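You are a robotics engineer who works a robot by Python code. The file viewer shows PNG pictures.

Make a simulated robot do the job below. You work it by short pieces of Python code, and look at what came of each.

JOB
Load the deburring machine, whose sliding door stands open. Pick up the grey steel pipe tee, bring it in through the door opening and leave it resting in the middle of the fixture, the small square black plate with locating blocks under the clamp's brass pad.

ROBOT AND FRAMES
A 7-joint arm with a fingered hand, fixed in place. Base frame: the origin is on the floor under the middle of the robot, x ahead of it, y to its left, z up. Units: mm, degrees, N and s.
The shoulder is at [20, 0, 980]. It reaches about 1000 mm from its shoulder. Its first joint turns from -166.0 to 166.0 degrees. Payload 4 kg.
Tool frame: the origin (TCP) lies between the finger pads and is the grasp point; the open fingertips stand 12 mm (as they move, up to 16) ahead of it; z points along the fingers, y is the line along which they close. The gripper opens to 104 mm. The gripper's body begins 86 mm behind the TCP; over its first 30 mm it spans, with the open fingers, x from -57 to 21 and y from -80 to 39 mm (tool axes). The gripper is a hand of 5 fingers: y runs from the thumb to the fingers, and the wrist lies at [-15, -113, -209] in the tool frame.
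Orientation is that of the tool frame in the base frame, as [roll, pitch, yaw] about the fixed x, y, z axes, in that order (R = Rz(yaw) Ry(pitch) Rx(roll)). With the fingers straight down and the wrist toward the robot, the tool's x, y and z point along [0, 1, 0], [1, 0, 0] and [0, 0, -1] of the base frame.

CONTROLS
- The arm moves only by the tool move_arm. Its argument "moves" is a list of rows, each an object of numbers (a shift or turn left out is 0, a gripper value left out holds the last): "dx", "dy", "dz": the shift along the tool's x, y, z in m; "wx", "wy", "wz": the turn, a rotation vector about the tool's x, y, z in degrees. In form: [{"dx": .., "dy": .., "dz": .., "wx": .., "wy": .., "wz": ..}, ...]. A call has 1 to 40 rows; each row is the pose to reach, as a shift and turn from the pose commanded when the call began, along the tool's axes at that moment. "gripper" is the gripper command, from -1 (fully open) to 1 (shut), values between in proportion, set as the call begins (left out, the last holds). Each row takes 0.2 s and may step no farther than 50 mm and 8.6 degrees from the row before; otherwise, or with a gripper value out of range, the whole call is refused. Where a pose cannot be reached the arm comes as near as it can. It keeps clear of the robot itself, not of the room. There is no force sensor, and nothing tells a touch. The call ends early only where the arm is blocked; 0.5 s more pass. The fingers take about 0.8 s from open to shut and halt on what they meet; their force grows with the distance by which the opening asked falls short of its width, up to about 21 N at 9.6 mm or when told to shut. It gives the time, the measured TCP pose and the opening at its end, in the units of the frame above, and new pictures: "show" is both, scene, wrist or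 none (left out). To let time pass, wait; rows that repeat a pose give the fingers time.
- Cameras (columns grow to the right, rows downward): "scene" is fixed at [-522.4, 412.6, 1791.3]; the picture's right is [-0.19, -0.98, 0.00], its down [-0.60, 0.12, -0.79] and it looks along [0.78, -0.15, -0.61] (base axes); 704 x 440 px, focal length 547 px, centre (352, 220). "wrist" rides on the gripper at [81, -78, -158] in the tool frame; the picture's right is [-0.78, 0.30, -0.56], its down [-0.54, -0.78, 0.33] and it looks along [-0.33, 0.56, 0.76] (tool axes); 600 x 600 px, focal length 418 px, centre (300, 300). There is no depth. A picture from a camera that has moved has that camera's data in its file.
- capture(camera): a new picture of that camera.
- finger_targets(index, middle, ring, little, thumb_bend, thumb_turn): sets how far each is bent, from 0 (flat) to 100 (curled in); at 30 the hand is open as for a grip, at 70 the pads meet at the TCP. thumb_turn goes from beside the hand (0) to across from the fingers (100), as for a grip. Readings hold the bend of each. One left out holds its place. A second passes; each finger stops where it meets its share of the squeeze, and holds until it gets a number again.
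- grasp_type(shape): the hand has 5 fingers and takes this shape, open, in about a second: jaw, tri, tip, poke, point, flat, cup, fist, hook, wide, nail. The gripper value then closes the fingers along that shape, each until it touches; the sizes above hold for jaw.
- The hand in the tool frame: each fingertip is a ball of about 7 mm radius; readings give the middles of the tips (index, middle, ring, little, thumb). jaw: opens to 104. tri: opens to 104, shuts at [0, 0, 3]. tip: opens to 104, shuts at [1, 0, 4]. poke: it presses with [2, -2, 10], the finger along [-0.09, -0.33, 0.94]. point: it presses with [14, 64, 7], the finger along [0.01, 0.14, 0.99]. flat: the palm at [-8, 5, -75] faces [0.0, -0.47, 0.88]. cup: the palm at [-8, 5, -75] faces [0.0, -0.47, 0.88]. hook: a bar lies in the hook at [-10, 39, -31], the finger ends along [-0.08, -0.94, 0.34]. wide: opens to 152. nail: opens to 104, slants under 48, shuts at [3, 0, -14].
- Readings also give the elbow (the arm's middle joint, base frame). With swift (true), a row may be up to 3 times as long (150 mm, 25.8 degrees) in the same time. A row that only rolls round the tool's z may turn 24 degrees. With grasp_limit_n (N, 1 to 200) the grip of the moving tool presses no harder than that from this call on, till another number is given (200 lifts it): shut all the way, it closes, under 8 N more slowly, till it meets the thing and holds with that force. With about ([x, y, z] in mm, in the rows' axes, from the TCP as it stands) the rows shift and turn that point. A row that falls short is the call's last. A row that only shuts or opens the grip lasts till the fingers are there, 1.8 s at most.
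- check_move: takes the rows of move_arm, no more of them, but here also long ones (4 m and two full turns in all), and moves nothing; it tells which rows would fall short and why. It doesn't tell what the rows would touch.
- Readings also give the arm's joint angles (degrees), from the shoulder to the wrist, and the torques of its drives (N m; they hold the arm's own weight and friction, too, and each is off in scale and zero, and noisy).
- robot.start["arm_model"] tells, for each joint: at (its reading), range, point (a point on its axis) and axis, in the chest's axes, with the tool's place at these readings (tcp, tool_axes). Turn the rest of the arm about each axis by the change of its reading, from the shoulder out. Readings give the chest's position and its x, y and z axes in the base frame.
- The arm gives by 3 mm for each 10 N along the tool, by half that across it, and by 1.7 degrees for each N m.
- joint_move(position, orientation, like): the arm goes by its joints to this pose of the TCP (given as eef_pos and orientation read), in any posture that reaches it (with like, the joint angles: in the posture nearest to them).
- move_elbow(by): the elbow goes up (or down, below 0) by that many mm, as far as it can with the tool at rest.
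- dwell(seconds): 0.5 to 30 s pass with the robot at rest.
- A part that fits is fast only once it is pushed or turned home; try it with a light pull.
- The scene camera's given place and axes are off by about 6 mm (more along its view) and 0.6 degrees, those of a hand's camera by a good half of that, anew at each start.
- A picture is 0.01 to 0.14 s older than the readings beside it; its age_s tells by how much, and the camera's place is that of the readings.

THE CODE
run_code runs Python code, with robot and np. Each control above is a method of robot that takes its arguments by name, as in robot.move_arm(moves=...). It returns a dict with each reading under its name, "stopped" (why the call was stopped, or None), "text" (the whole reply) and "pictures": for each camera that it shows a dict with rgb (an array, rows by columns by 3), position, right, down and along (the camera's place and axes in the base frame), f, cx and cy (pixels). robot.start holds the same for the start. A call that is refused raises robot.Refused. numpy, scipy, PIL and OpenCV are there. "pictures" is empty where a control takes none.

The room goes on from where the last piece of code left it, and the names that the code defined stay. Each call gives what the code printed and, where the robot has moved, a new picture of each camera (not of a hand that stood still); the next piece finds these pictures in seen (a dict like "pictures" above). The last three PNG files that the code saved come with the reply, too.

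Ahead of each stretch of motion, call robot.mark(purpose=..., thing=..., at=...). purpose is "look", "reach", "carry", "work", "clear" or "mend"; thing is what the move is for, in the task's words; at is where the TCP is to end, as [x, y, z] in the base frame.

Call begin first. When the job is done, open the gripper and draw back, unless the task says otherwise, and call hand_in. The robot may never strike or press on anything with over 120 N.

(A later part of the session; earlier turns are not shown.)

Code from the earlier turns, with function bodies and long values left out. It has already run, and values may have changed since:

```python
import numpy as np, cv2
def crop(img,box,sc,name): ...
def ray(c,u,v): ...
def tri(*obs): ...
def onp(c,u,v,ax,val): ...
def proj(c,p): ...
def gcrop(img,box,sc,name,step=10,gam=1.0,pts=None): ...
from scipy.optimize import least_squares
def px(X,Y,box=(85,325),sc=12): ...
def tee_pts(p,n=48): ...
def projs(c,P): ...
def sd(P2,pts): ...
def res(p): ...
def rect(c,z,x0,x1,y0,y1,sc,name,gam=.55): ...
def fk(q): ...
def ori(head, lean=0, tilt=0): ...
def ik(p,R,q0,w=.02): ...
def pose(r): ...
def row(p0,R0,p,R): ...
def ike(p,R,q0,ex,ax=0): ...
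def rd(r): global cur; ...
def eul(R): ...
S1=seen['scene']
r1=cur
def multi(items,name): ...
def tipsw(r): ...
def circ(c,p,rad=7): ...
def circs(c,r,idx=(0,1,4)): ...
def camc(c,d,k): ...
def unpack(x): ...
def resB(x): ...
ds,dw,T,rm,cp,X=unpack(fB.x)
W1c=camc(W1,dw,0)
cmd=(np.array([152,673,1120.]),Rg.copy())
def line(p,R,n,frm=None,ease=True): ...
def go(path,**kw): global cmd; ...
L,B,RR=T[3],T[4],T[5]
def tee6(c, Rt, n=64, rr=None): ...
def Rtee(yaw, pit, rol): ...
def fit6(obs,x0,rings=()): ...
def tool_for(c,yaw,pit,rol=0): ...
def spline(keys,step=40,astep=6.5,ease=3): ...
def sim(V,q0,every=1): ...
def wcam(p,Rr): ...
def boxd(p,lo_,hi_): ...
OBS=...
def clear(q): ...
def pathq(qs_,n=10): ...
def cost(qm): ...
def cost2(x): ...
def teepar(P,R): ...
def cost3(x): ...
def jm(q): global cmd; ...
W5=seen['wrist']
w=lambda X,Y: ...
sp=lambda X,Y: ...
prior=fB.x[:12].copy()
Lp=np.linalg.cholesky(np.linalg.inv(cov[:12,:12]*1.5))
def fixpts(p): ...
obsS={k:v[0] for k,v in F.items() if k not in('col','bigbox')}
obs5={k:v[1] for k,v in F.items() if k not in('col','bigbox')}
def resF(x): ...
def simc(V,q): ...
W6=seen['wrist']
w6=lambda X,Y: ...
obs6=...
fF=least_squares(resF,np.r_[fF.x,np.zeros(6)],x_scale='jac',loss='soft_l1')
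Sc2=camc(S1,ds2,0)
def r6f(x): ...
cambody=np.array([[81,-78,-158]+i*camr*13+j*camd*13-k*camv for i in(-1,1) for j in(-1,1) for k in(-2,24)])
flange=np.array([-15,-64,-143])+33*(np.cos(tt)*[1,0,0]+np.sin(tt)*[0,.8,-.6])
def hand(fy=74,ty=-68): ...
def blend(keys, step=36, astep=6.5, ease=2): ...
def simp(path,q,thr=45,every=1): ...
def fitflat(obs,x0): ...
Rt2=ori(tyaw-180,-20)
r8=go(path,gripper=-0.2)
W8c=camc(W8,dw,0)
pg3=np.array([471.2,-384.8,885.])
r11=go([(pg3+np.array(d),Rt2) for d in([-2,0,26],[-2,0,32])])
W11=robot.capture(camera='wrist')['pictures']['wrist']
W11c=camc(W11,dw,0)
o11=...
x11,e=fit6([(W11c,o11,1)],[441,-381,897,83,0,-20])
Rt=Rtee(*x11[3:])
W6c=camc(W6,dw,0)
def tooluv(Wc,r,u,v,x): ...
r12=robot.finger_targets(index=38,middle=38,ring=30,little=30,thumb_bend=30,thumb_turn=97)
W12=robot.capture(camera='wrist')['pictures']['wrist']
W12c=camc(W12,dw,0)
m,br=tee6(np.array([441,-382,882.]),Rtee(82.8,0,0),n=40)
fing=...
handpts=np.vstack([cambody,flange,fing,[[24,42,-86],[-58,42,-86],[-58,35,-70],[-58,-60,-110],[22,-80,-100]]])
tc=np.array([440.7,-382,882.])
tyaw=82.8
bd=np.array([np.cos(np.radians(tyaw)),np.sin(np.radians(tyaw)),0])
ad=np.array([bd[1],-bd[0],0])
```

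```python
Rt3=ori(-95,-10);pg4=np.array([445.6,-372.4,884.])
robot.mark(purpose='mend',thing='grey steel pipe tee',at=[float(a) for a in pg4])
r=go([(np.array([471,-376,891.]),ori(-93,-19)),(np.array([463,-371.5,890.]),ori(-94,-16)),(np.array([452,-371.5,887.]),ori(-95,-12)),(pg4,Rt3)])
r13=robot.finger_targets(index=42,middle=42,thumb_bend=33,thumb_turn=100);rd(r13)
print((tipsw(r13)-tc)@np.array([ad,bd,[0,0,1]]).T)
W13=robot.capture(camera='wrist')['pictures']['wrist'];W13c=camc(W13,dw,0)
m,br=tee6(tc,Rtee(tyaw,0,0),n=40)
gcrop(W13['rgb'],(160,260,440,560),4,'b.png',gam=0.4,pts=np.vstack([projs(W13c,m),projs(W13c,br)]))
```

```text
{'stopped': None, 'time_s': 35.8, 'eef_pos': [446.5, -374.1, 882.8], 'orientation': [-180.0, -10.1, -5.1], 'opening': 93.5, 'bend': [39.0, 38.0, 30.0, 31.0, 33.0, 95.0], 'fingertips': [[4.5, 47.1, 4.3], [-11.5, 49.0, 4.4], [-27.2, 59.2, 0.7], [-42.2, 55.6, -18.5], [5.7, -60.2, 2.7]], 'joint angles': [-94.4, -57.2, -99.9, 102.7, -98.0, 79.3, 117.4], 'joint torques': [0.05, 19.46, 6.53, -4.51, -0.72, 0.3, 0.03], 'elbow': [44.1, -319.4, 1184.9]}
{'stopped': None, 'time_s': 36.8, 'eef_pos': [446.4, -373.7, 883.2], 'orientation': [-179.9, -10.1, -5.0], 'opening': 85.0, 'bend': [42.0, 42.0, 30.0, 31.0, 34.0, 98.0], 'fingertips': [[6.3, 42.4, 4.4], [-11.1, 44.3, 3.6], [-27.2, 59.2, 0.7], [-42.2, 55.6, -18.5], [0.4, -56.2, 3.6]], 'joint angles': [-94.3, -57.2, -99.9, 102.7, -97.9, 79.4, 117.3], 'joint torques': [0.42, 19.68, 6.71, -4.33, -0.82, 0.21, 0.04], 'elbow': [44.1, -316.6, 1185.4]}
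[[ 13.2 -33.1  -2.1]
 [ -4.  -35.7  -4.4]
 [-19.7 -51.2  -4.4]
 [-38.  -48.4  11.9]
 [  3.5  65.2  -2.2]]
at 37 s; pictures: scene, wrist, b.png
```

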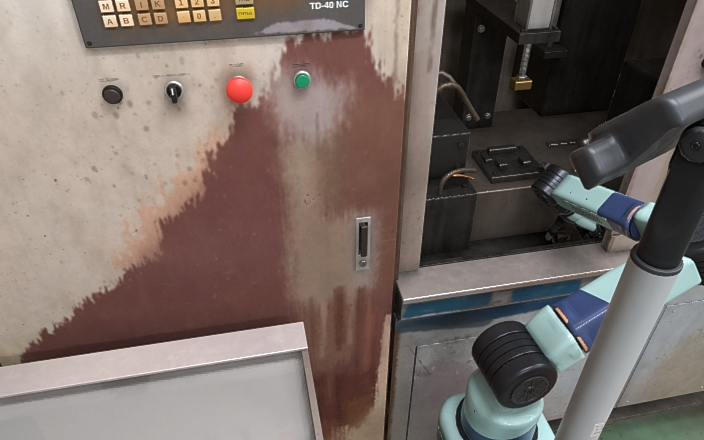

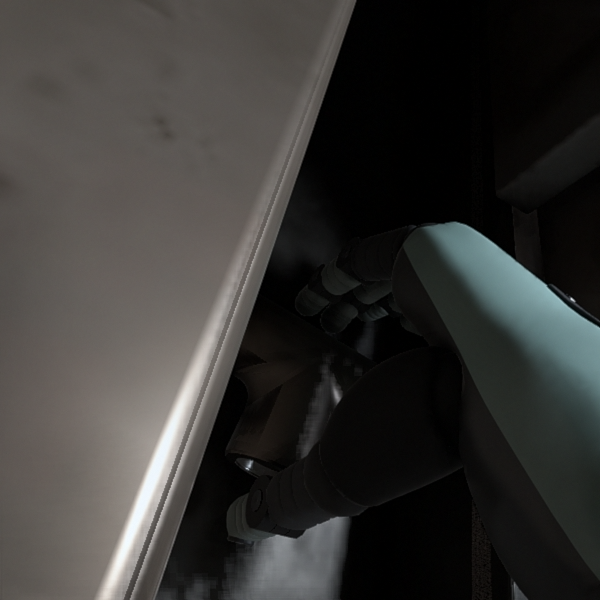

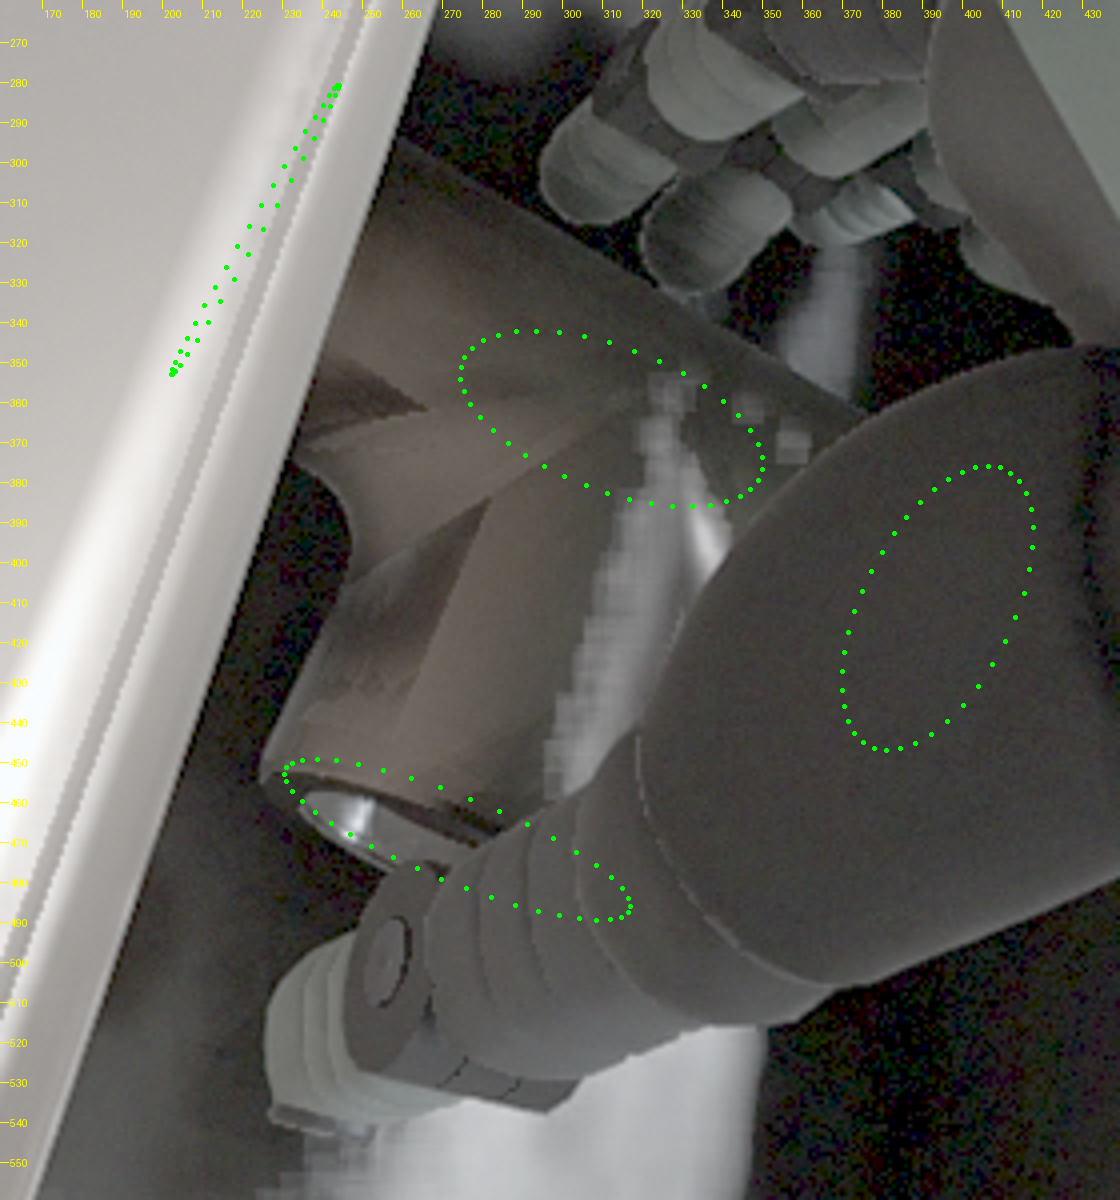

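```python
r14=robot.finger_targets(index=58,middle=58,thumb_bend=52);rd(r14)
print((tipsw(r14)-tc)@np.array([ad,bd,[0,0,1]]).T)
W14=robot.capture(camera='wrist')['pictures']['wrist'];W14c=camc(W14,dw,0)
gcrop(W14['rgb'],(160,260,440,560),4,'b.png',gam=0.4,pts=np.vstack([projs(W14c,m),projs(W14c,br)]))
```

```text
{'stopped': None, 'time_s': 38.0, 'eef_pos': [446.7, -372.0, 883.7], 'orientation': [179.9, -10.0, -5.1], 'opening': 56.2, 'bend': [47.0, 47.0, 30.0, 31.0, 49.0, 100.0], 'fingertips': [[7.5, 36.0, 5.6], [-12.4, 35.2, 6.1], [-27.2, 59.2, 0.7], [-42.2, 55.6, -18.5], [-0.9, -35.4, 1.9]], 'joint angles': [-94.4, -57.1, -99.9, 102.7, -98.0, 79.5, 117.4], 'joint torques': [0.18, 19.79, 6.45, -4.61, -0.66, 0.37, 0.04], 'elbow': [43.7, -318.0, 1187.1]}
[[ 14.4 -25.   -2.5]
 [ -5.2 -24.9  -6.4]
 [-19.8 -49.5  -3.6]
 [-38.  -46.5  12.7]
 [  2.9  46.   -0.4]]
at 38 s; pictures: scene, wrist, b.png
```

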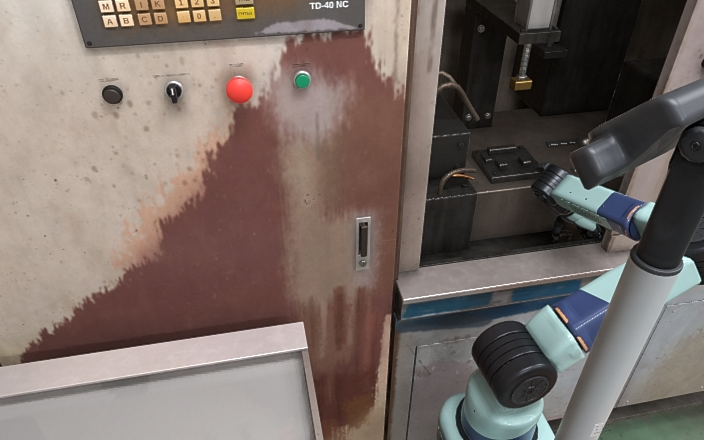

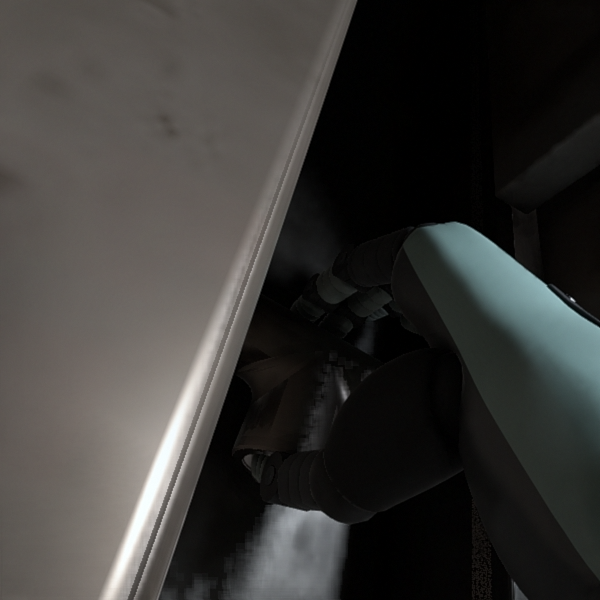

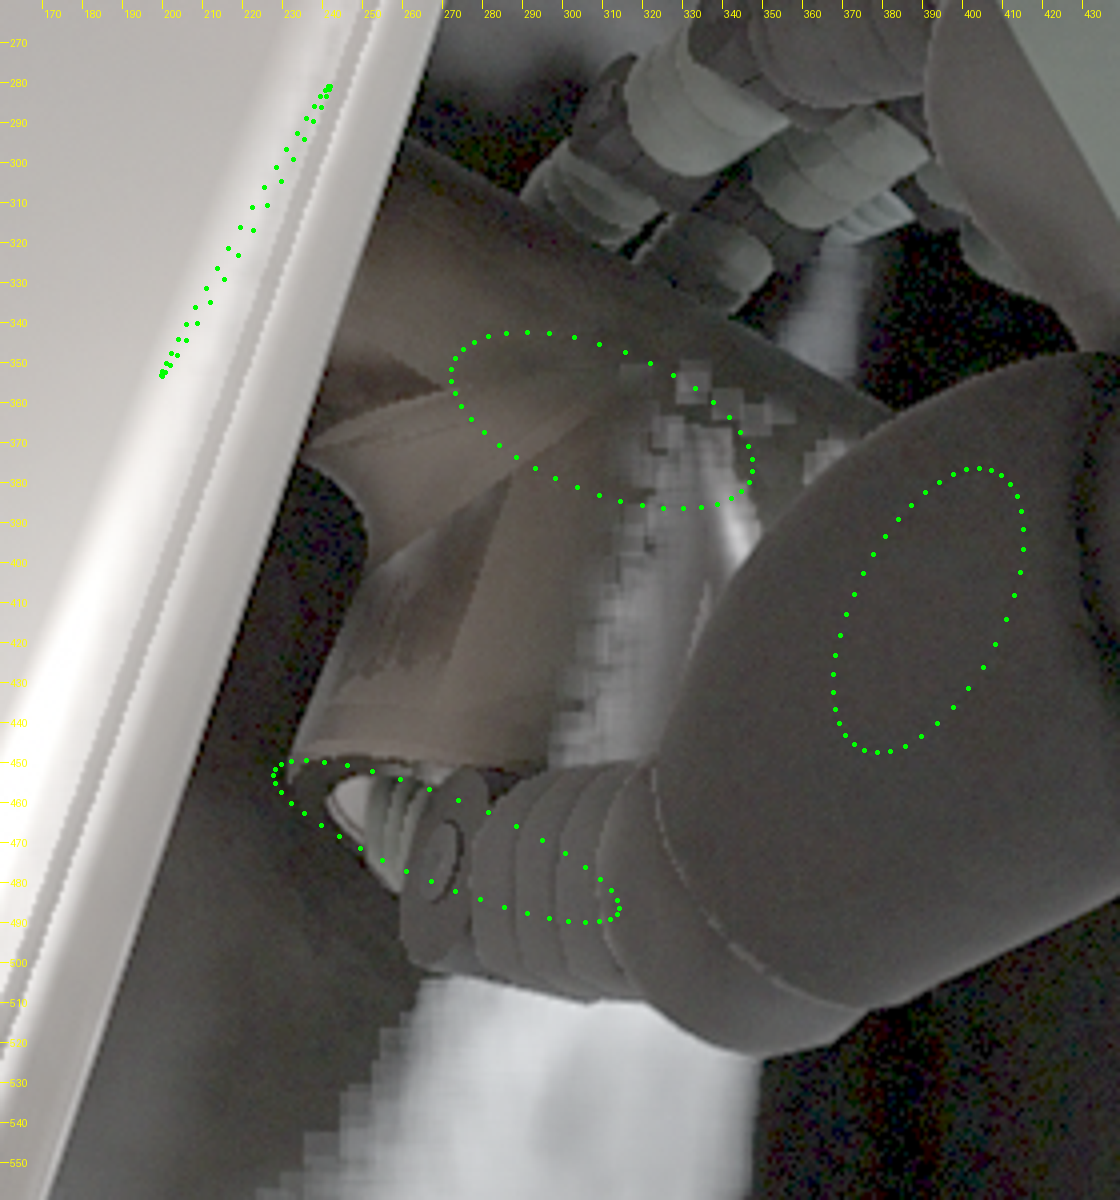

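```python
r15=go([(pg4+np.array([0,0,z]),Rt3) for z in(4,11,19,25)])
W15=robot.capture(camera='wrist')['pictures']['wrist'];W15c=camc(W15,dw,0)
gcrop(W15['rgb'],(160,260,440,560),4,'b.png',gam=0.4)
```

```text
{'stopped': None, 'time_s': 39.4, 'eef_pos': [446.0, -372.3, 908.0], 'orientation': [-179.9, -10.1, -5.0], 'opening': 56.1, 'bend': [47.0, 47.0, 30.0, 31.0, 50.0, 100.0], 'fingertips': [[7.5, 36.0, 5.6], [-11.9, 36.5, 6.4], [-27.2, 59.2, 0.7], [-42.2, 55.6, -18.5], [-3.5, -34.0, 1.6]], 'joint angles': [-93.3, -55.2, -97.7, 101.6, -95.3, 80.3, 115.0], 'joint torques': [0.21, 22.13, 8.64, -6.29, -1.35, 0.29, 0.08], 'elbow': [36.8, -311.3, 1197.5]}
at 39 s; pictures: scene, wrist, b.png
```

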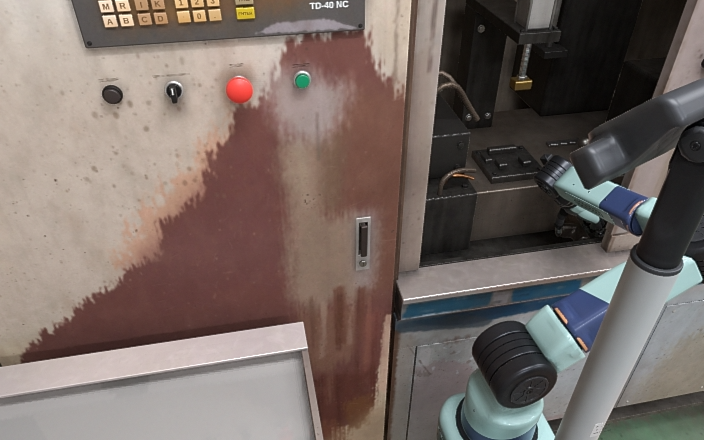

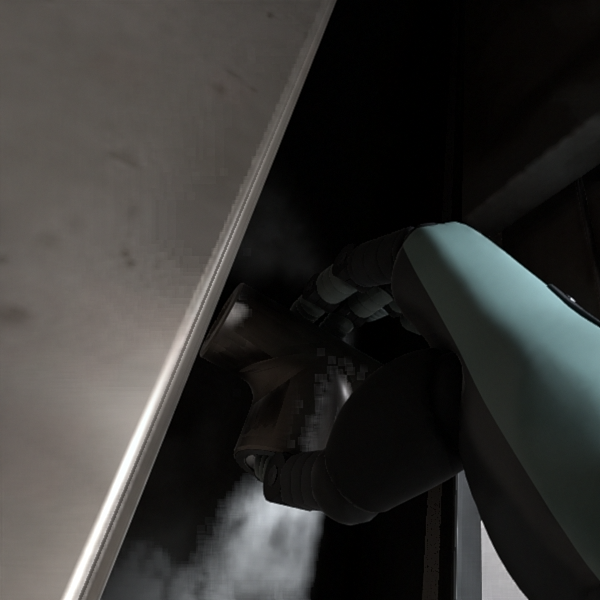

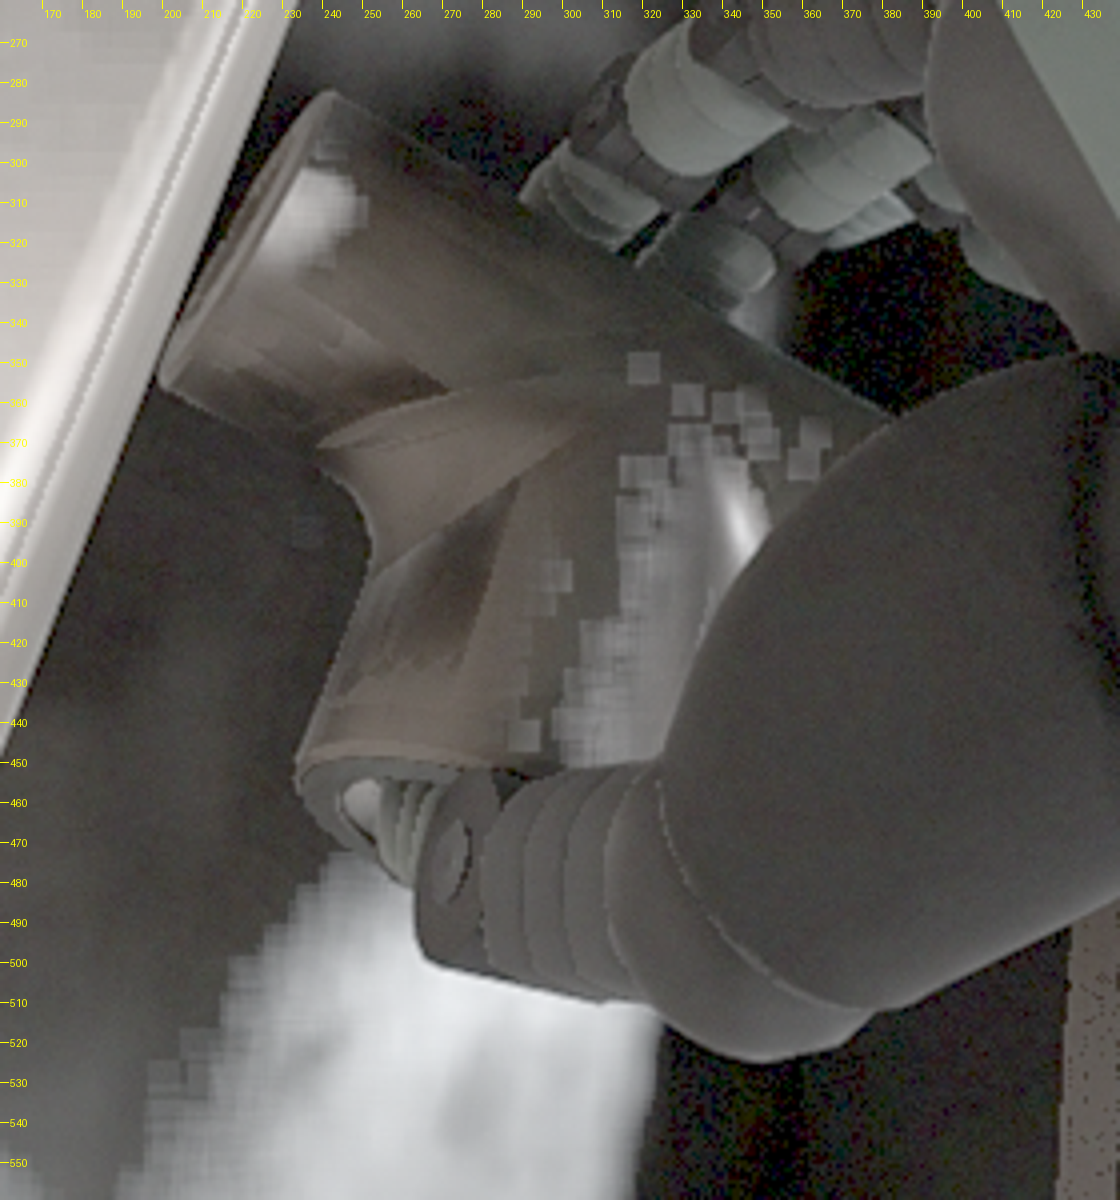

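```python
b15=lambda L_:[px(*p,box=(160,260),sc=4) for p in L_]
o15=b15([(330,90),(300,118),(240,205),(185,310),(158,375),(170,392),(240,428),(300,458),(410,137),(500,190),(640,270),(780,350),(880,407),(358,605),(325,690),(295,770),(305,810),(345,850)])
ring15=b15([(296,770),(320,752),(370,743),(430,746),(480,755)])
x15,e=fit6([(W15c,o15,1)],[440,-381,906,83,8,0],rings=[(W15c,'b',ring15,.7)]);print(x15,e)
Rt=Rtee(*x15[3:]);print((tipsw(r15)-x15[:3])@Rt);print('world rel',tipsw(r15)-x15[:3])
m,br=tee6(x15[:3],Rt,n=40);print('lowest',m[:,2].min(),br[:,2].min())
gcrop(W15['rgb'],(160,260,440,560),4,'b.png',gam=0.4,pts=np.vstack([projs(W15c,m),projs(W15c,br)]))
P,R=pose(r15);cT=R.T@(x15[:3]-P);RtT=R.T@Rt;print(cT,RtT*100)
```

```text
[ 440.7 -381.   907.3   84.     8.9   -1.1] [ 0.5 -0.5  0.8  0.1 -0.7  0.5  0.4  0.2  0.3 -0.1 -0.   0.   0.1 -0.   0.3  0.4 -0.4 -0.   0.1 -0.2 -0.2  0.   0.3]
[[-13.4 -26.9  -0.4]
 [  5.6 -28.3   3.3]
 [ 21.2 -50.6  -3.4]
 [ 39.  -44.9 -19.4]
 [ -0.4  42.4   8.1]]
world rel [[ 10.5 -27.9  -3.5]
 [ -8.4 -26.7  -7.7]
 [-26.4 -47.9  -4.8]
 [-44.1 -42.8  11.4]
 [  5.1  42.9  -1.4]]
lowest 887.7720743767987 888.9131925712136
[-4.6  9.1 -0.1] [[-98.8   4.4 -15.1]
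 [ -2.1 -98.8 -15.2]
 [-15.6 -14.7  97.7]]
at 39 s; pictures: b.png
```

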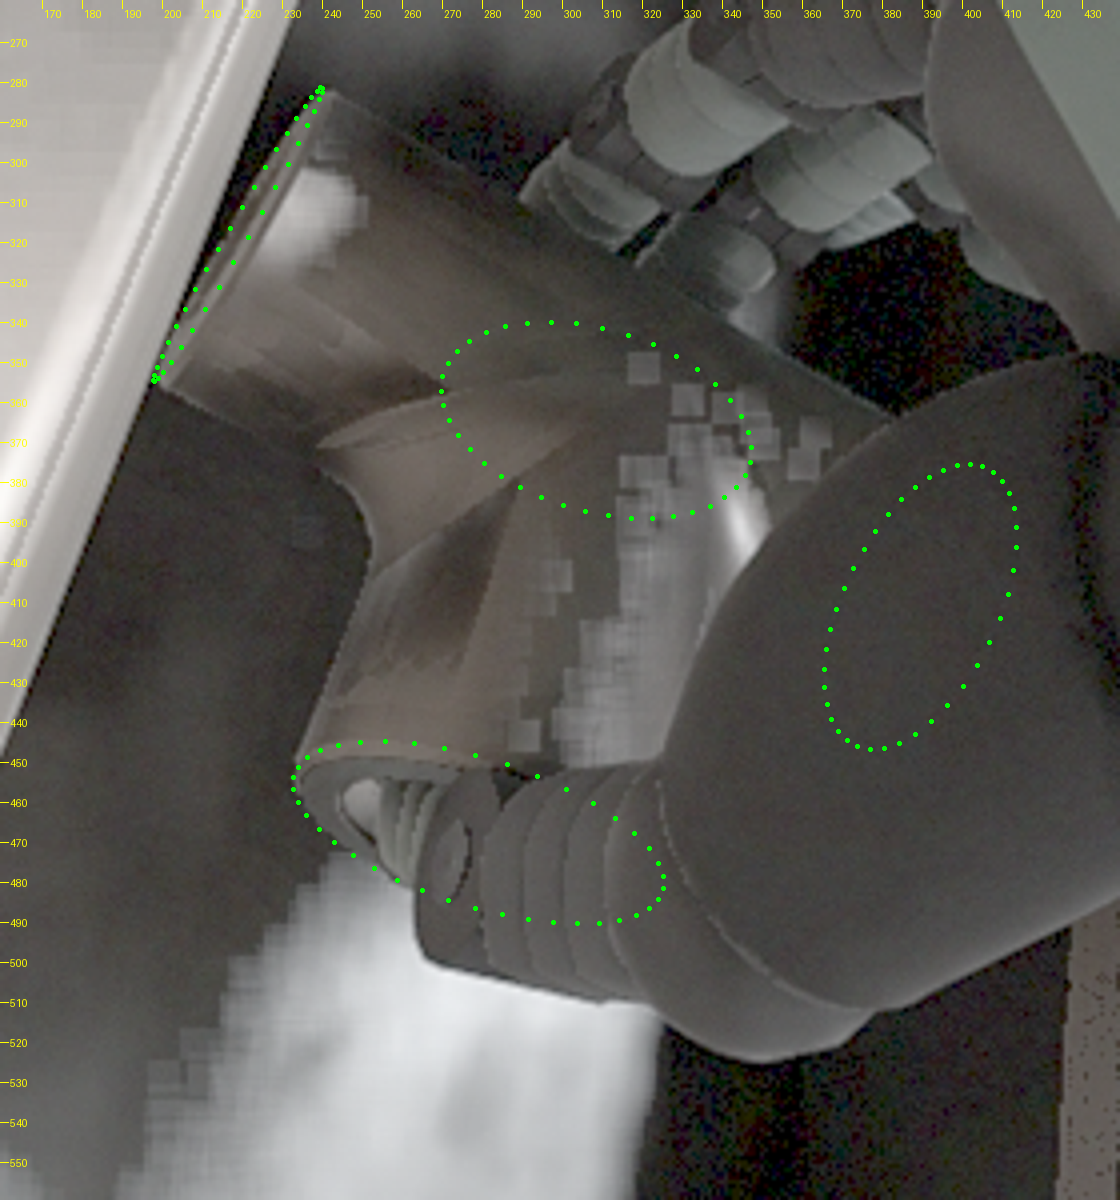

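```python
mt,bt=tee6(cT,RtT,n=12)
handpts=np.vstack([mt,bt,cambody,flange,fing,[[24,42,-86],[-58,42,-86],[-58,35,-70],[-58,-60,-110],[22,-80,-100]]])
k0=teepar(*cmd);k0[3]%=360;print(k0)
keys=[k0,[440,-376,975,86,9,-1],[440,-345,1055,104,9,0],[468,-285,1098,143,8,0],[540,-248,1102,172,5,0],[611,-240,1088,180,2,0]]
V=spline(keys,step=30,astep=6,ease=3);print(len(V))
path=[tool_for(v[:3],*v[3:]) for v in V]
q=simp(path,r15['joint angles'],thr=40)
q=simp([tool_for([612,-240,1062],180,0,0)],q)
c=robot.check_move(moves=[row(cmd[0],cmd[1],p,R) for p,R in path]);print(c['text'])
```

```text
[ 440.3 -381.1  908.3   84.     8.8   -1. ]
22
[ 446. -372.  919.] q [-93. -54. -97. 101. -94.  81. 114.] el [  37. -309. 1201.] wr [ 404. -255. 1122.] 0.0 {'postR': 28, 'sill': 15, 'table': 11, 'plate': 40, 'spindle': 33}
[ 445. -371.  938.] q [-92. -53. -95. 100. -93.  82. 112.] el [  33. -304. 1207.] wr [ 403. -254. 1142.] 0.0 {'postR': 28, 'sill': 20, 'table': 11, 'spindle': 34}
[ 445. -368.  967.] q [-91. -51. -92.  99. -90.  83. 108.] el [  26. -297. 1217.] wr [ 401. -253. 1171.] 0.0 {'postR': 29, 'sill': 27, 'table': 12}
[ 445. -363.  996.] q [-90. -50. -89.  97. -88.  84. 104.] el [  19. -291. 1224.] wr [ 396. -249. 1200.] 0.0 {'postR': 30, 'table': 12}
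[ 444. -353. 1023.] q [-88. -49. -84.  97. -86.  83.  97.] el [   8. -287. 1229.] wr [ 386. -245. 1227.] 0.0 {'postR': 34, 'table': 12}
[ 443. -343. 1044.] q [-86. -49. -80.  97. -85.  83.  91.] el [  -2. -286. 1229.] wr [ 375. -241. 1248.] 0.0 {'postR': 39, 'table': 13}
[ 442. -333. 1058.] q [-84. -50. -77.  97. -84.  82.  85.] el [ -10. -288. 1226.] wr [ 365. -238. 1263.] 0.0 {'table': 23}
[ 442. -323. 1068.] q [-83. -51. -74.  97. -83.  81.  79.] el [ -17. -292. 1221.] wr [ 355. -237. 1273.] 0.0 {'table': 32}
[ 444. -314. 1077.] q [-82. -52. -71.  97. -82.  80.  74.] el [ -21. -296. 1215.] wr [ 349. -237. 1281.] 0.0 {'table': 40}
[ 446. -305. 1084.] q [-82. -53. -69.  96. -81.  80.  69.] el [ -22. -301. 1208.] wr [ 344. -237. 1289.] 0.0 {}
[ 450. -296. 1090.] q [-82. -55. -68.  96. -80.  79.  63.] el [ -21. -307. 1200.] wr [ 341. -239. 1294.] 0.0 {}
[ 455. -288. 1095.] q [-83. -56. -66.  95. -79.  78.  58.] el [ -17. -314. 1191.] wr [ 340. -241. 1298.] 0.0 {}
[ 460. -280. 1098.] q [-84. -58. -65.  95. -78.  78.  52.] el [ -13. -320. 1182.] wr [ 340. -244. 1301.] 0.0 {}
[ 467. -272. 1099.] q [-85. -60. -64.  94. -77.  77.  47.] el [  -6. -327. 1173.] wr [ 343. -249. 1302.] 0.0 {'spindle': 36}
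[ 475. -265. 1100.] q [-87. -61. -64.  93. -76.  77.  42.] el [   4. -333. 1163.] wr [ 349. -253. 1302.] 0.0 {'spindle': 24}
[ 486. -258. 1101.] q [-89. -63. -63.  91. -75.  76.  36.] el [  17. -338. 1153.] wr [ 358. -259. 1302.] 0.0 {'spindle': 17}
[ 501. -251. 1102.] q [-92. -65. -63.  89. -74.  76.  30.] el [  34. -343. 1143.] wr [ 370. -264. 1301.] 0.0 {'spindle': 14}
[ 519. -245. 1102.] q [-96. -66. -64.  86. -73.  75.  24.] el [  55. -346. 1134.] wr [ 388. -271. 1300.] 0.0 {'spindle': 24}
[ 546. -240. 1101.] q [-100.  -68.  -64.   81.  -73.   75.   18.] el [  82. -346. 1124.] wr [ 414. -277. 1296.] 0.0 {'postR': 33, 'spindle': 33}
[ 574. -237. 1095.] q [-104.  -69.  -66.   78.  -74.   74.   14.] el [ 107. -344. 1115.] wr [ 440. -282. 1287.] 0.0 {'postR': 30, 'plate': 35, 'spindle': 38}
[ 592. -236. 1090.] q [-107.  -70.  -67.   75.  -74.   73.   12.] el [ 123. -342. 1110.] wr [ 457. -284. 1280.] 0.0 {'postR': 24, 'plate': 31, 'spindle': 39}
[ 602. -236. 1088.] q [-108.  -70.  -67.   74.  -74.   72.   11.] el [ 131. -341. 1107.] wr [ 466. -285. 1277.] 0.0 {'postR': 22, 'plate': 28, 'pad': 36, 'spindle': 40}
[ 603. -236. 1061.] q [-106.  -73.  -68.   79.  -77.   68.   12.] el [ 121. -350. 1089.] wr [ 461. -285. 1246.] 0.0 {'postR': 19, 'table': 22, 'plate': 2, 'spindle': 31}
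every row is in reach
fingertips at the last pose, as now bent (base frame): [[638.0, -227.0, 1088.0], [639.0, -246.0, 1084.0], [663.0, -261.0, 1090.0], [657.0, -279.0, 1106.0], [568.0, -239.0, 1081.0]]
at 39 s; pictures: scene, wrist
```

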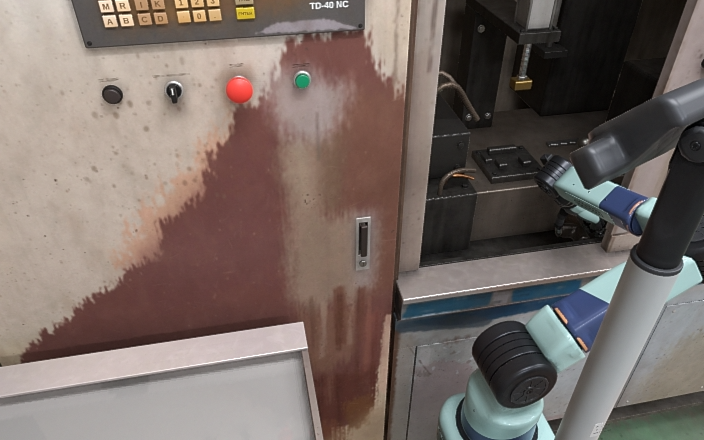

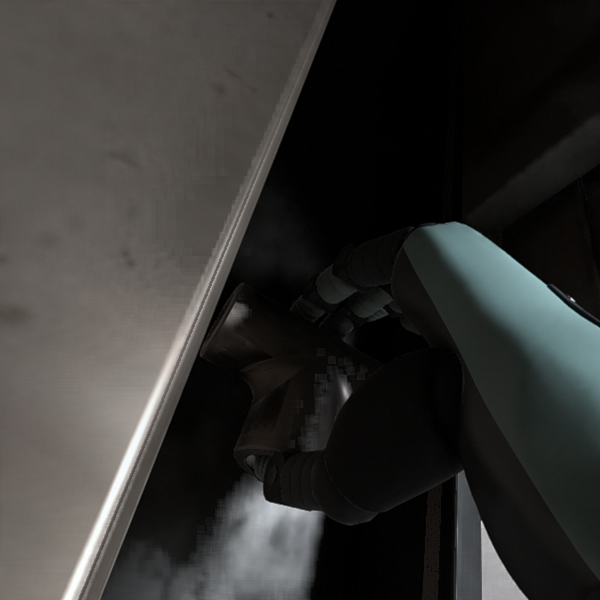

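```python
robot.mark(purpose='carry',thing='grey steel pipe tee',at=[603,-236,1062])
r16=go(path)
W16=robot.capture(camera='wrist')['pictures']['wrist'];W16c=camc(W16,dw,0)
P,R=pose(r16);m,br=tee6(P+R@cT,R@RtT,n=40)
FP=fixpts(fF.x[12:29])
gcrop(W16['rgb'],(60,220,440,600),3,'b.png',gam=0.55,step=20,pts=np.vstack([projs(W16c,m),projs(W16c,br),projs(W16c,list(FP.values()))]))
```

```text
{'stopped': None, 'time_s': 44.4, 'eef_pos': [602.7, -237.4, 1087.5], 'orientation': [173.2, -8.7, 92.3], 'opening': 55.4, 'bend': [47.0, 47.0, 30.0, 31.0, 50.0, 100.0], 'fingertips': [[7.5, 36.0, 5.6], [-12.3, 34.9, 6.0], [-27.2, 59.2, 0.7], [-42.2, 55.6, -18.5], [-3.5, -34.0, 1.6]], 'joint angles': [-107.6, -69.7, -67.9, 73.9, -73.2, 71.4, 10.4], 'joint torques': [0.55, 25.32, 10.64, -2.63, 0.1, -1.92, 0.17], 'elbow': [127.6, -338.6, 1112.6]}
at 44 s; pictures: scene, wrist, b.png
```

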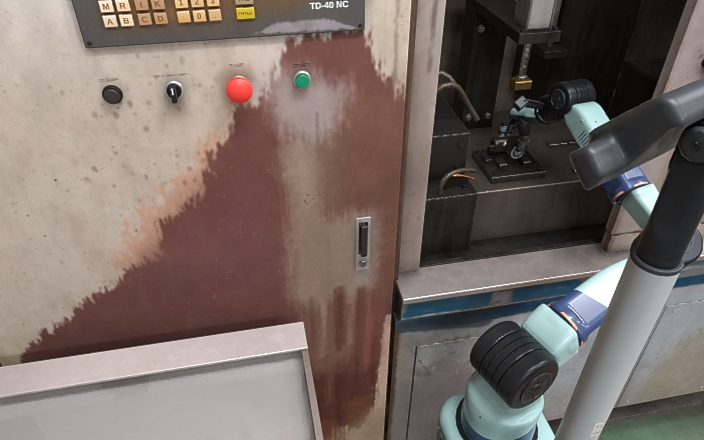

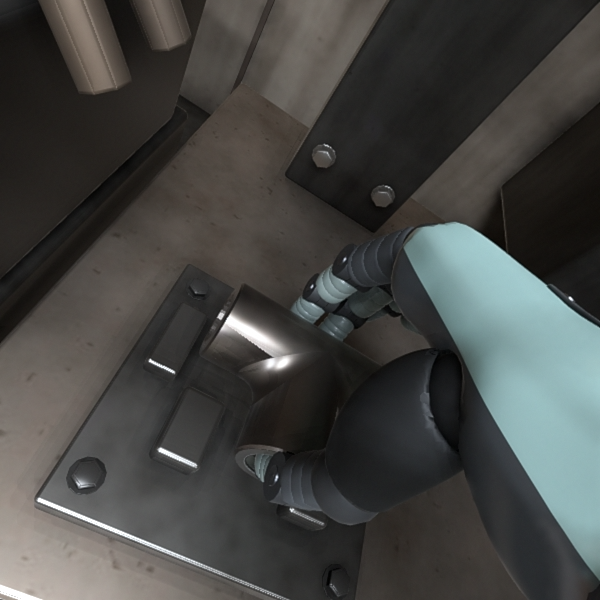

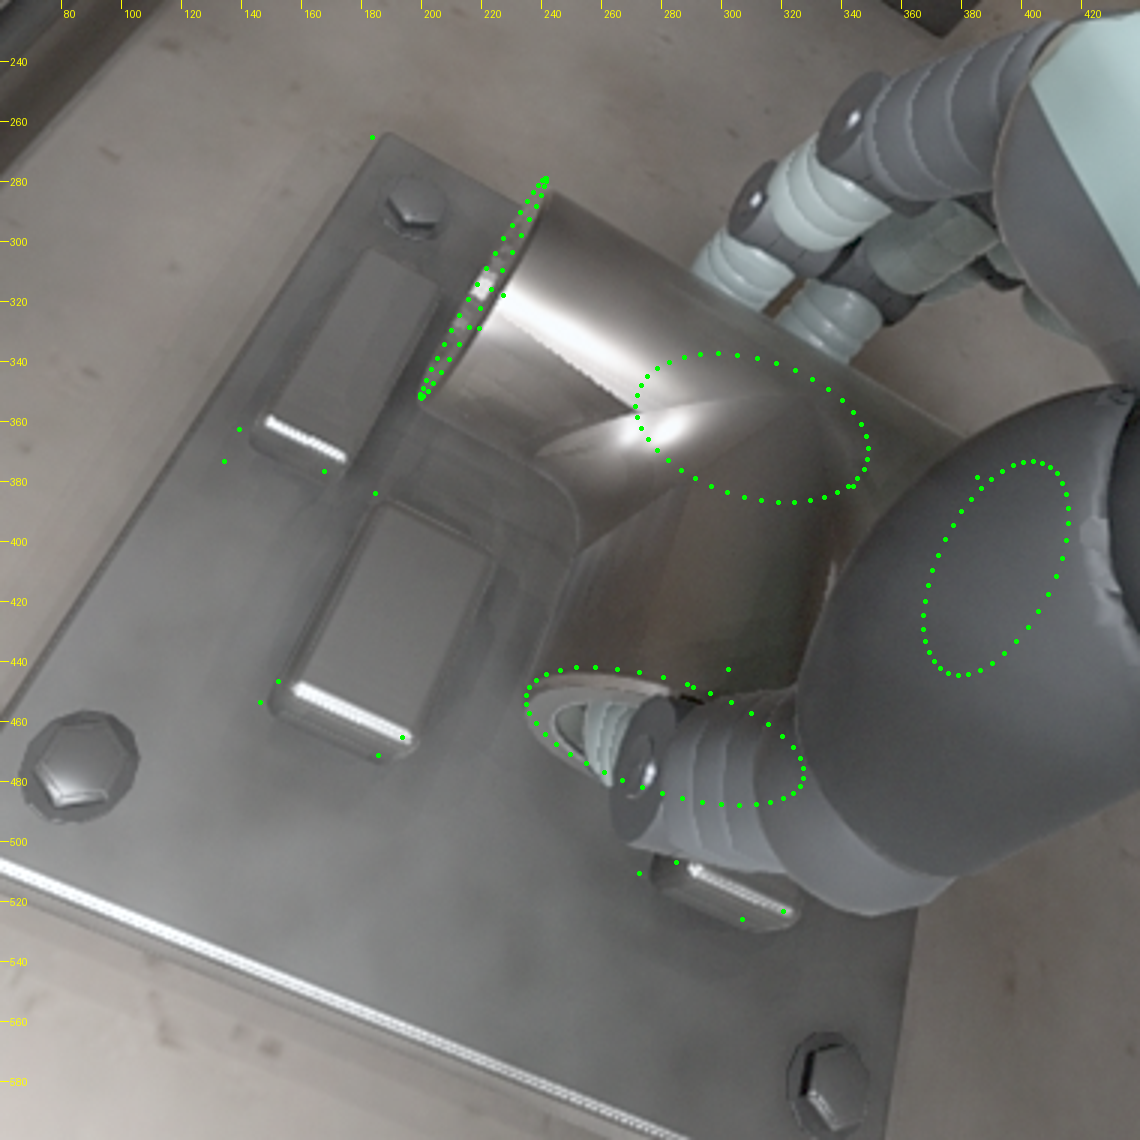

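```python
b3=lambda X,Y:px(X,Y,box=(60,220),sc=3)
obs16={'p_bl':b3(386,129),'p_fl':(33.5,498.5),'l_l':b3(263,420),'l_r':b3(349,461),'fl_l':b3(291,688),'fl_r':b3(413,742),'fl_bl':b3(385,497),'fr_l':b3(688,868),'fr_r':b3(796,914),'fl_l0':b3(266,710),'fl_r0':b3(386,766),'fr_l0':b3(650,882),'fr_r0':b3(766,934)}
views=[(W5,obs5),(W6,{k:v for k,v in obs6.items() if k not in('p_bl','fl_l0','fl_r0','l_l0')}),(W16,obs16)]
def resF(x):
    o=[Lp.T@(x[:12]-prior)];Pp=fixpts(x[12:29]);C=camc(S1,x[:6],0)
    for k,uv in obsS.items():o.append((proj(C,Pp[k])-uv)/.5)
    for i,(Wv,ob) in enumerate(views):
        dj=x[29+6*i:35+6*i];o.append(dj/[.8,.8,.8,.25,.25,.25])
        C=camc(Wv,x[6:12]+dj,0)
        for k,uv in ob.items():o.append((proj(C,Pp[k])-uv)/1.)
    return np.concatenate(o)
fF2=least_squares(resF,np.r_[fF.x,np.zeros(6)],x_scale='jac',loss='soft_l1')
fp=fF2.x[12:29];print(fp,fF2.fun[-32:],fF2.x[6:12].round(2).tolist())
C16=camc(W16,fF2.x[6:12]+fF2.x[41:47],0)
o16=[b3(*p) for p in [(548,186),(520,215),(470,290),(432,365),(420,402),(470,432),(520,458),(610,226),(690,272),(850,368),(950,428),(565,595),(545,650),(526,697),(538,733),(575,765)]]
ring16=[b3(*p) for p in [(526,695),(548,679),(590,674),(640,679)]]
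k=teepar(*pose(r16));k[3]%=360
x16,e=fit6([(C16,o16,1)],k,rings=[(C16,'b',ring16,.7)]);print('tee',x16,'expected',k,np.abs(e).max())
seat=np.array([fp[0]+(fp[7]+fp[15])/2,fp[1],fp[2]+RR]);print('seat',seat,'yaw',fp[3])
print('tips rel tee',tipsw(r16)-x16[:3])
m,br=tee6(x16[:3],Rtee(*x16[3:]),n=40)
gcrop(W16['rgb'],(60,220,440,600),3,'b.png',gam=0.55,step=20,pts=np.vstack([projs(C16,m),projs(C16,br),projs(C16,list(fixpts(fp).values()))]))
S16=seen['scene'];Sc3=camc(S16,fF2.x[:6],0)
gcrop(S16['rgb'],(465,115,560,190),12,'a.png',gam=0.55,step=5,pts=np.vstack([projs(Sc3,m),projs(Sc3,br)]))
```

```text
[ 597.6 -240.9 1041.     0.1   68.2   74.3   13.4   39.7   38.5   -4.4   50.7   65.3  -37.3   23.2   42.6   -5.8   19.3] [-0.4 -0.   1.   0.7 -0.4 -0.4  0.1  0.4 -0.   0.1 -1.8  0.8 -1.6  1.5 -0.5 -0.4  0.2  0.5  0.6 -0.2  0.2  0.4  0.   1.4  1.5 -0.7  0.9 -1.6  0.4 -0.7 -3.9 -2.6] [-0.8, -0.77, 5.41, -0.37, 0.1, 0.09]
tee [ 613.7 -241.8 1083.1  180.6    3.    -2.4] expected [ 611.9 -241.7 1088.   180.     2.     0.1] 0.55021247263943
seat [ 614.6 -240.9 1059.6] yaw 0.11651039695953083
tips rel tee [[ 25.1  13.4   4.3]
 [ 24.9  -6.1   0.8]
 [ 49.  -21.1   6.6]
 [ 43.8 -39.   22.7]
 [-44.4   0.4  -1.6]]
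at 44 s; pictures: b.png, a.png
```

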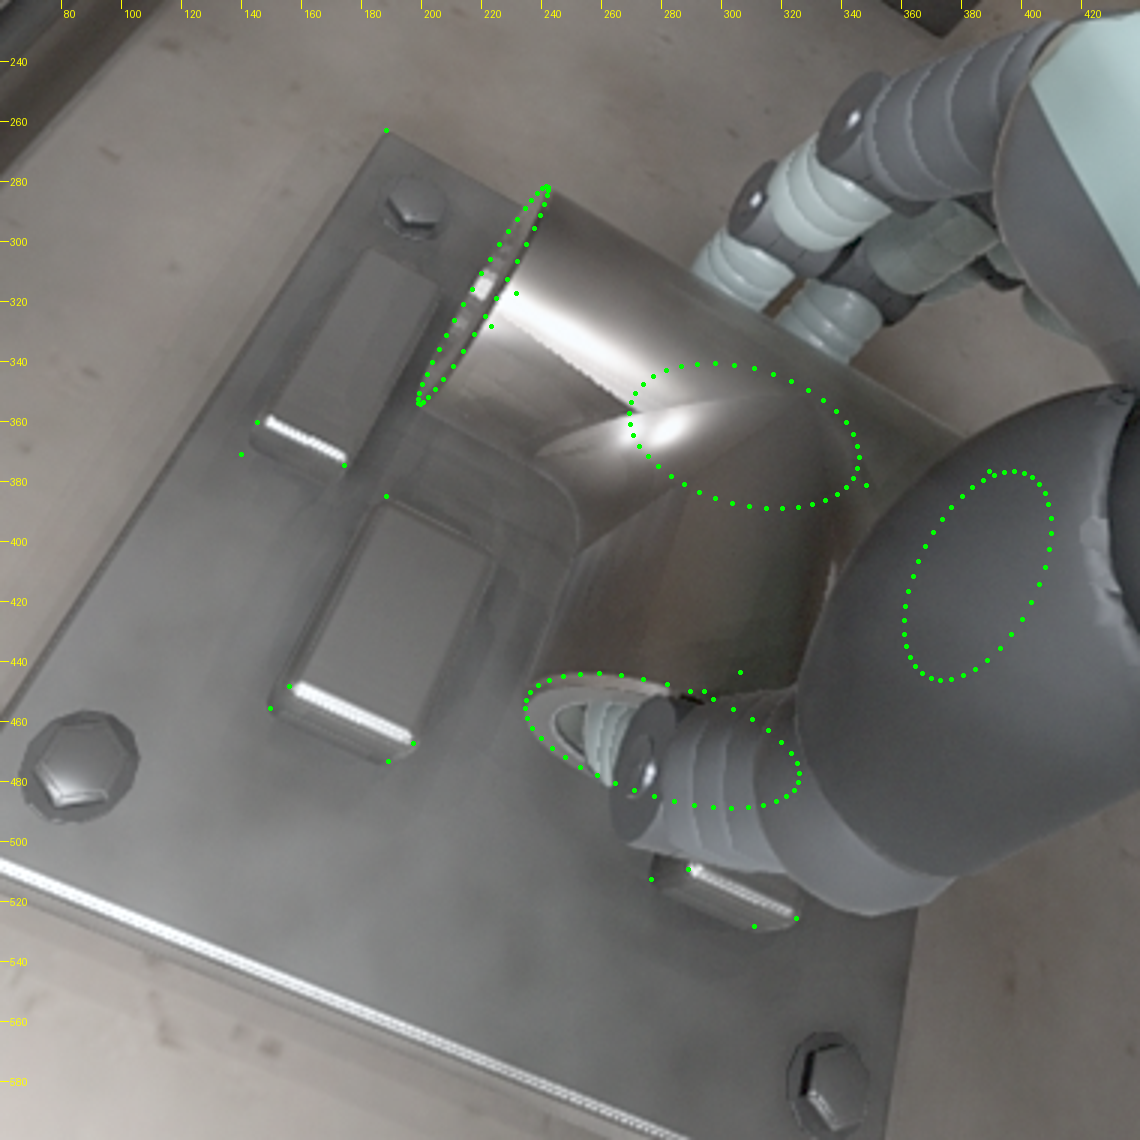

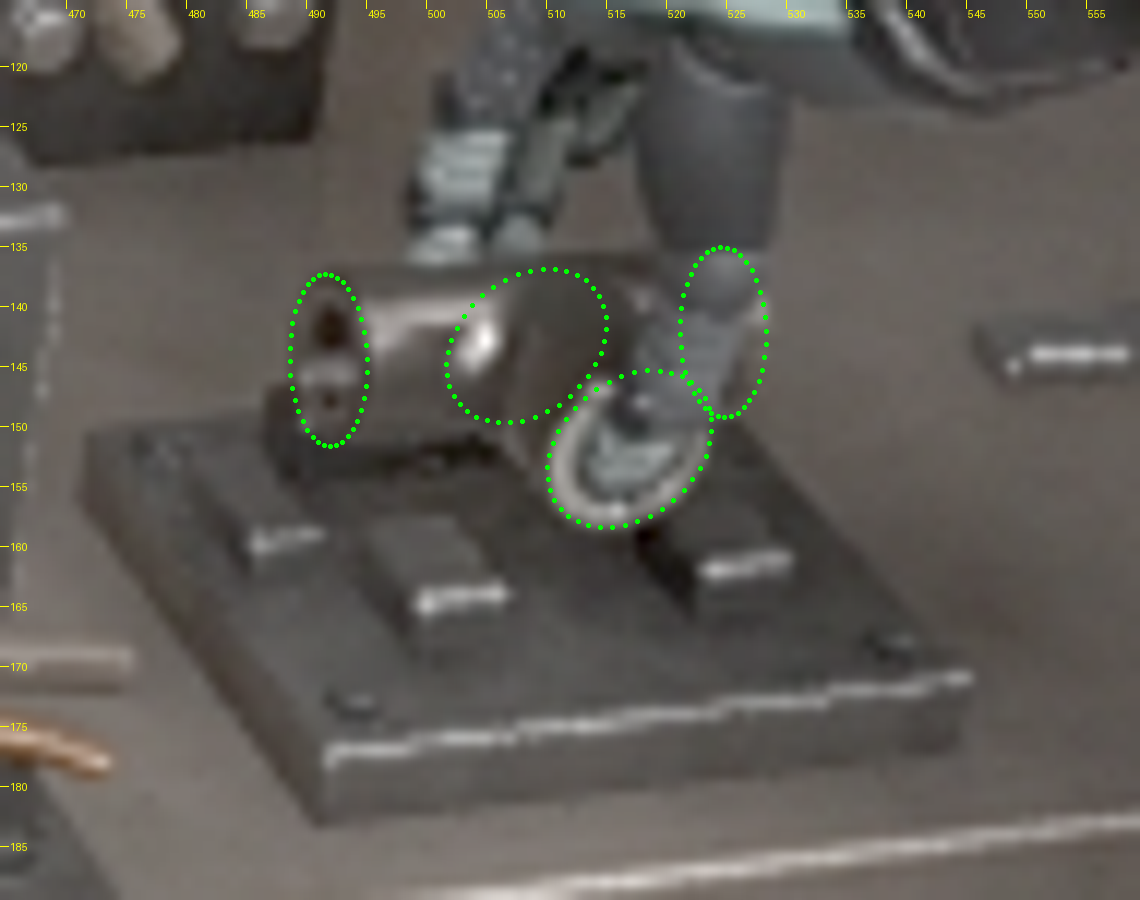

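```python
p0,R0=cmd[0].copy(),cmd[1].copy()
robot.mark(purpose='carry',thing='grey steel pipe tee',at=[float(a) for a in p0+[.6,.9,-23]])
r17=go([(p0+np.array(d),R0) for d in([.6,.9,-5],[.6,.9,-12],[.6,.9,-18],[.6,.9,-21.5],[.6,.9,-23])])
W17=robot.capture(camera='wrist')['pictures']['wrist'];S17=seen['scene']
C17=camc(W17,fF2.x[6:12]+fF2.x[41:47],0)
m,br=tee6(seat,Rtee(180,0,0),n=40)
gcrop(W17['rgb'],(60,220,440,600),3,'b.png',gam=0.55,step=20,pts=np.vstack([projs(C17,m),projs(C17,br),projs(C17,list(fixpts(fp).values()))]))
gcrop(S17['rgb'],(465,115,560,190),12,'a.png',gam=0.55,step=5,pts=np.vstack([projs(Sc3,m),projs(Sc3,br)]))
```

```text
{'stopped': None, 'time_s': 46.0, 'eef_pos': [602.0, -235.4, 1067.1], 'orientation': [172.6, -8.4, 92.4], 'opening': 56.0, 'bend': [47.0, 48.0, 30.0, 31.0, 50.0, 99.0], 'fingertips': [[7.5, 36.0, 5.6], [-12.3, 34.9, 6.0], [-27.2, 59.2, 0.7], [-42.2, 55.6, -18.5], [1.5, -34.5, 2.3]], 'joint angles': [-106.0, -69.7, -70.9, 76.7, -72.1, 67.3, 10.6], 'joint torques': [0.95, 22.13, 7.71, -2.27, 0.02, -0.83, 0.12], 'elbow': [119.3, -340.3, 1110.6]}
at 46 s; pictures: scene, wrist, b.png, a.png
```

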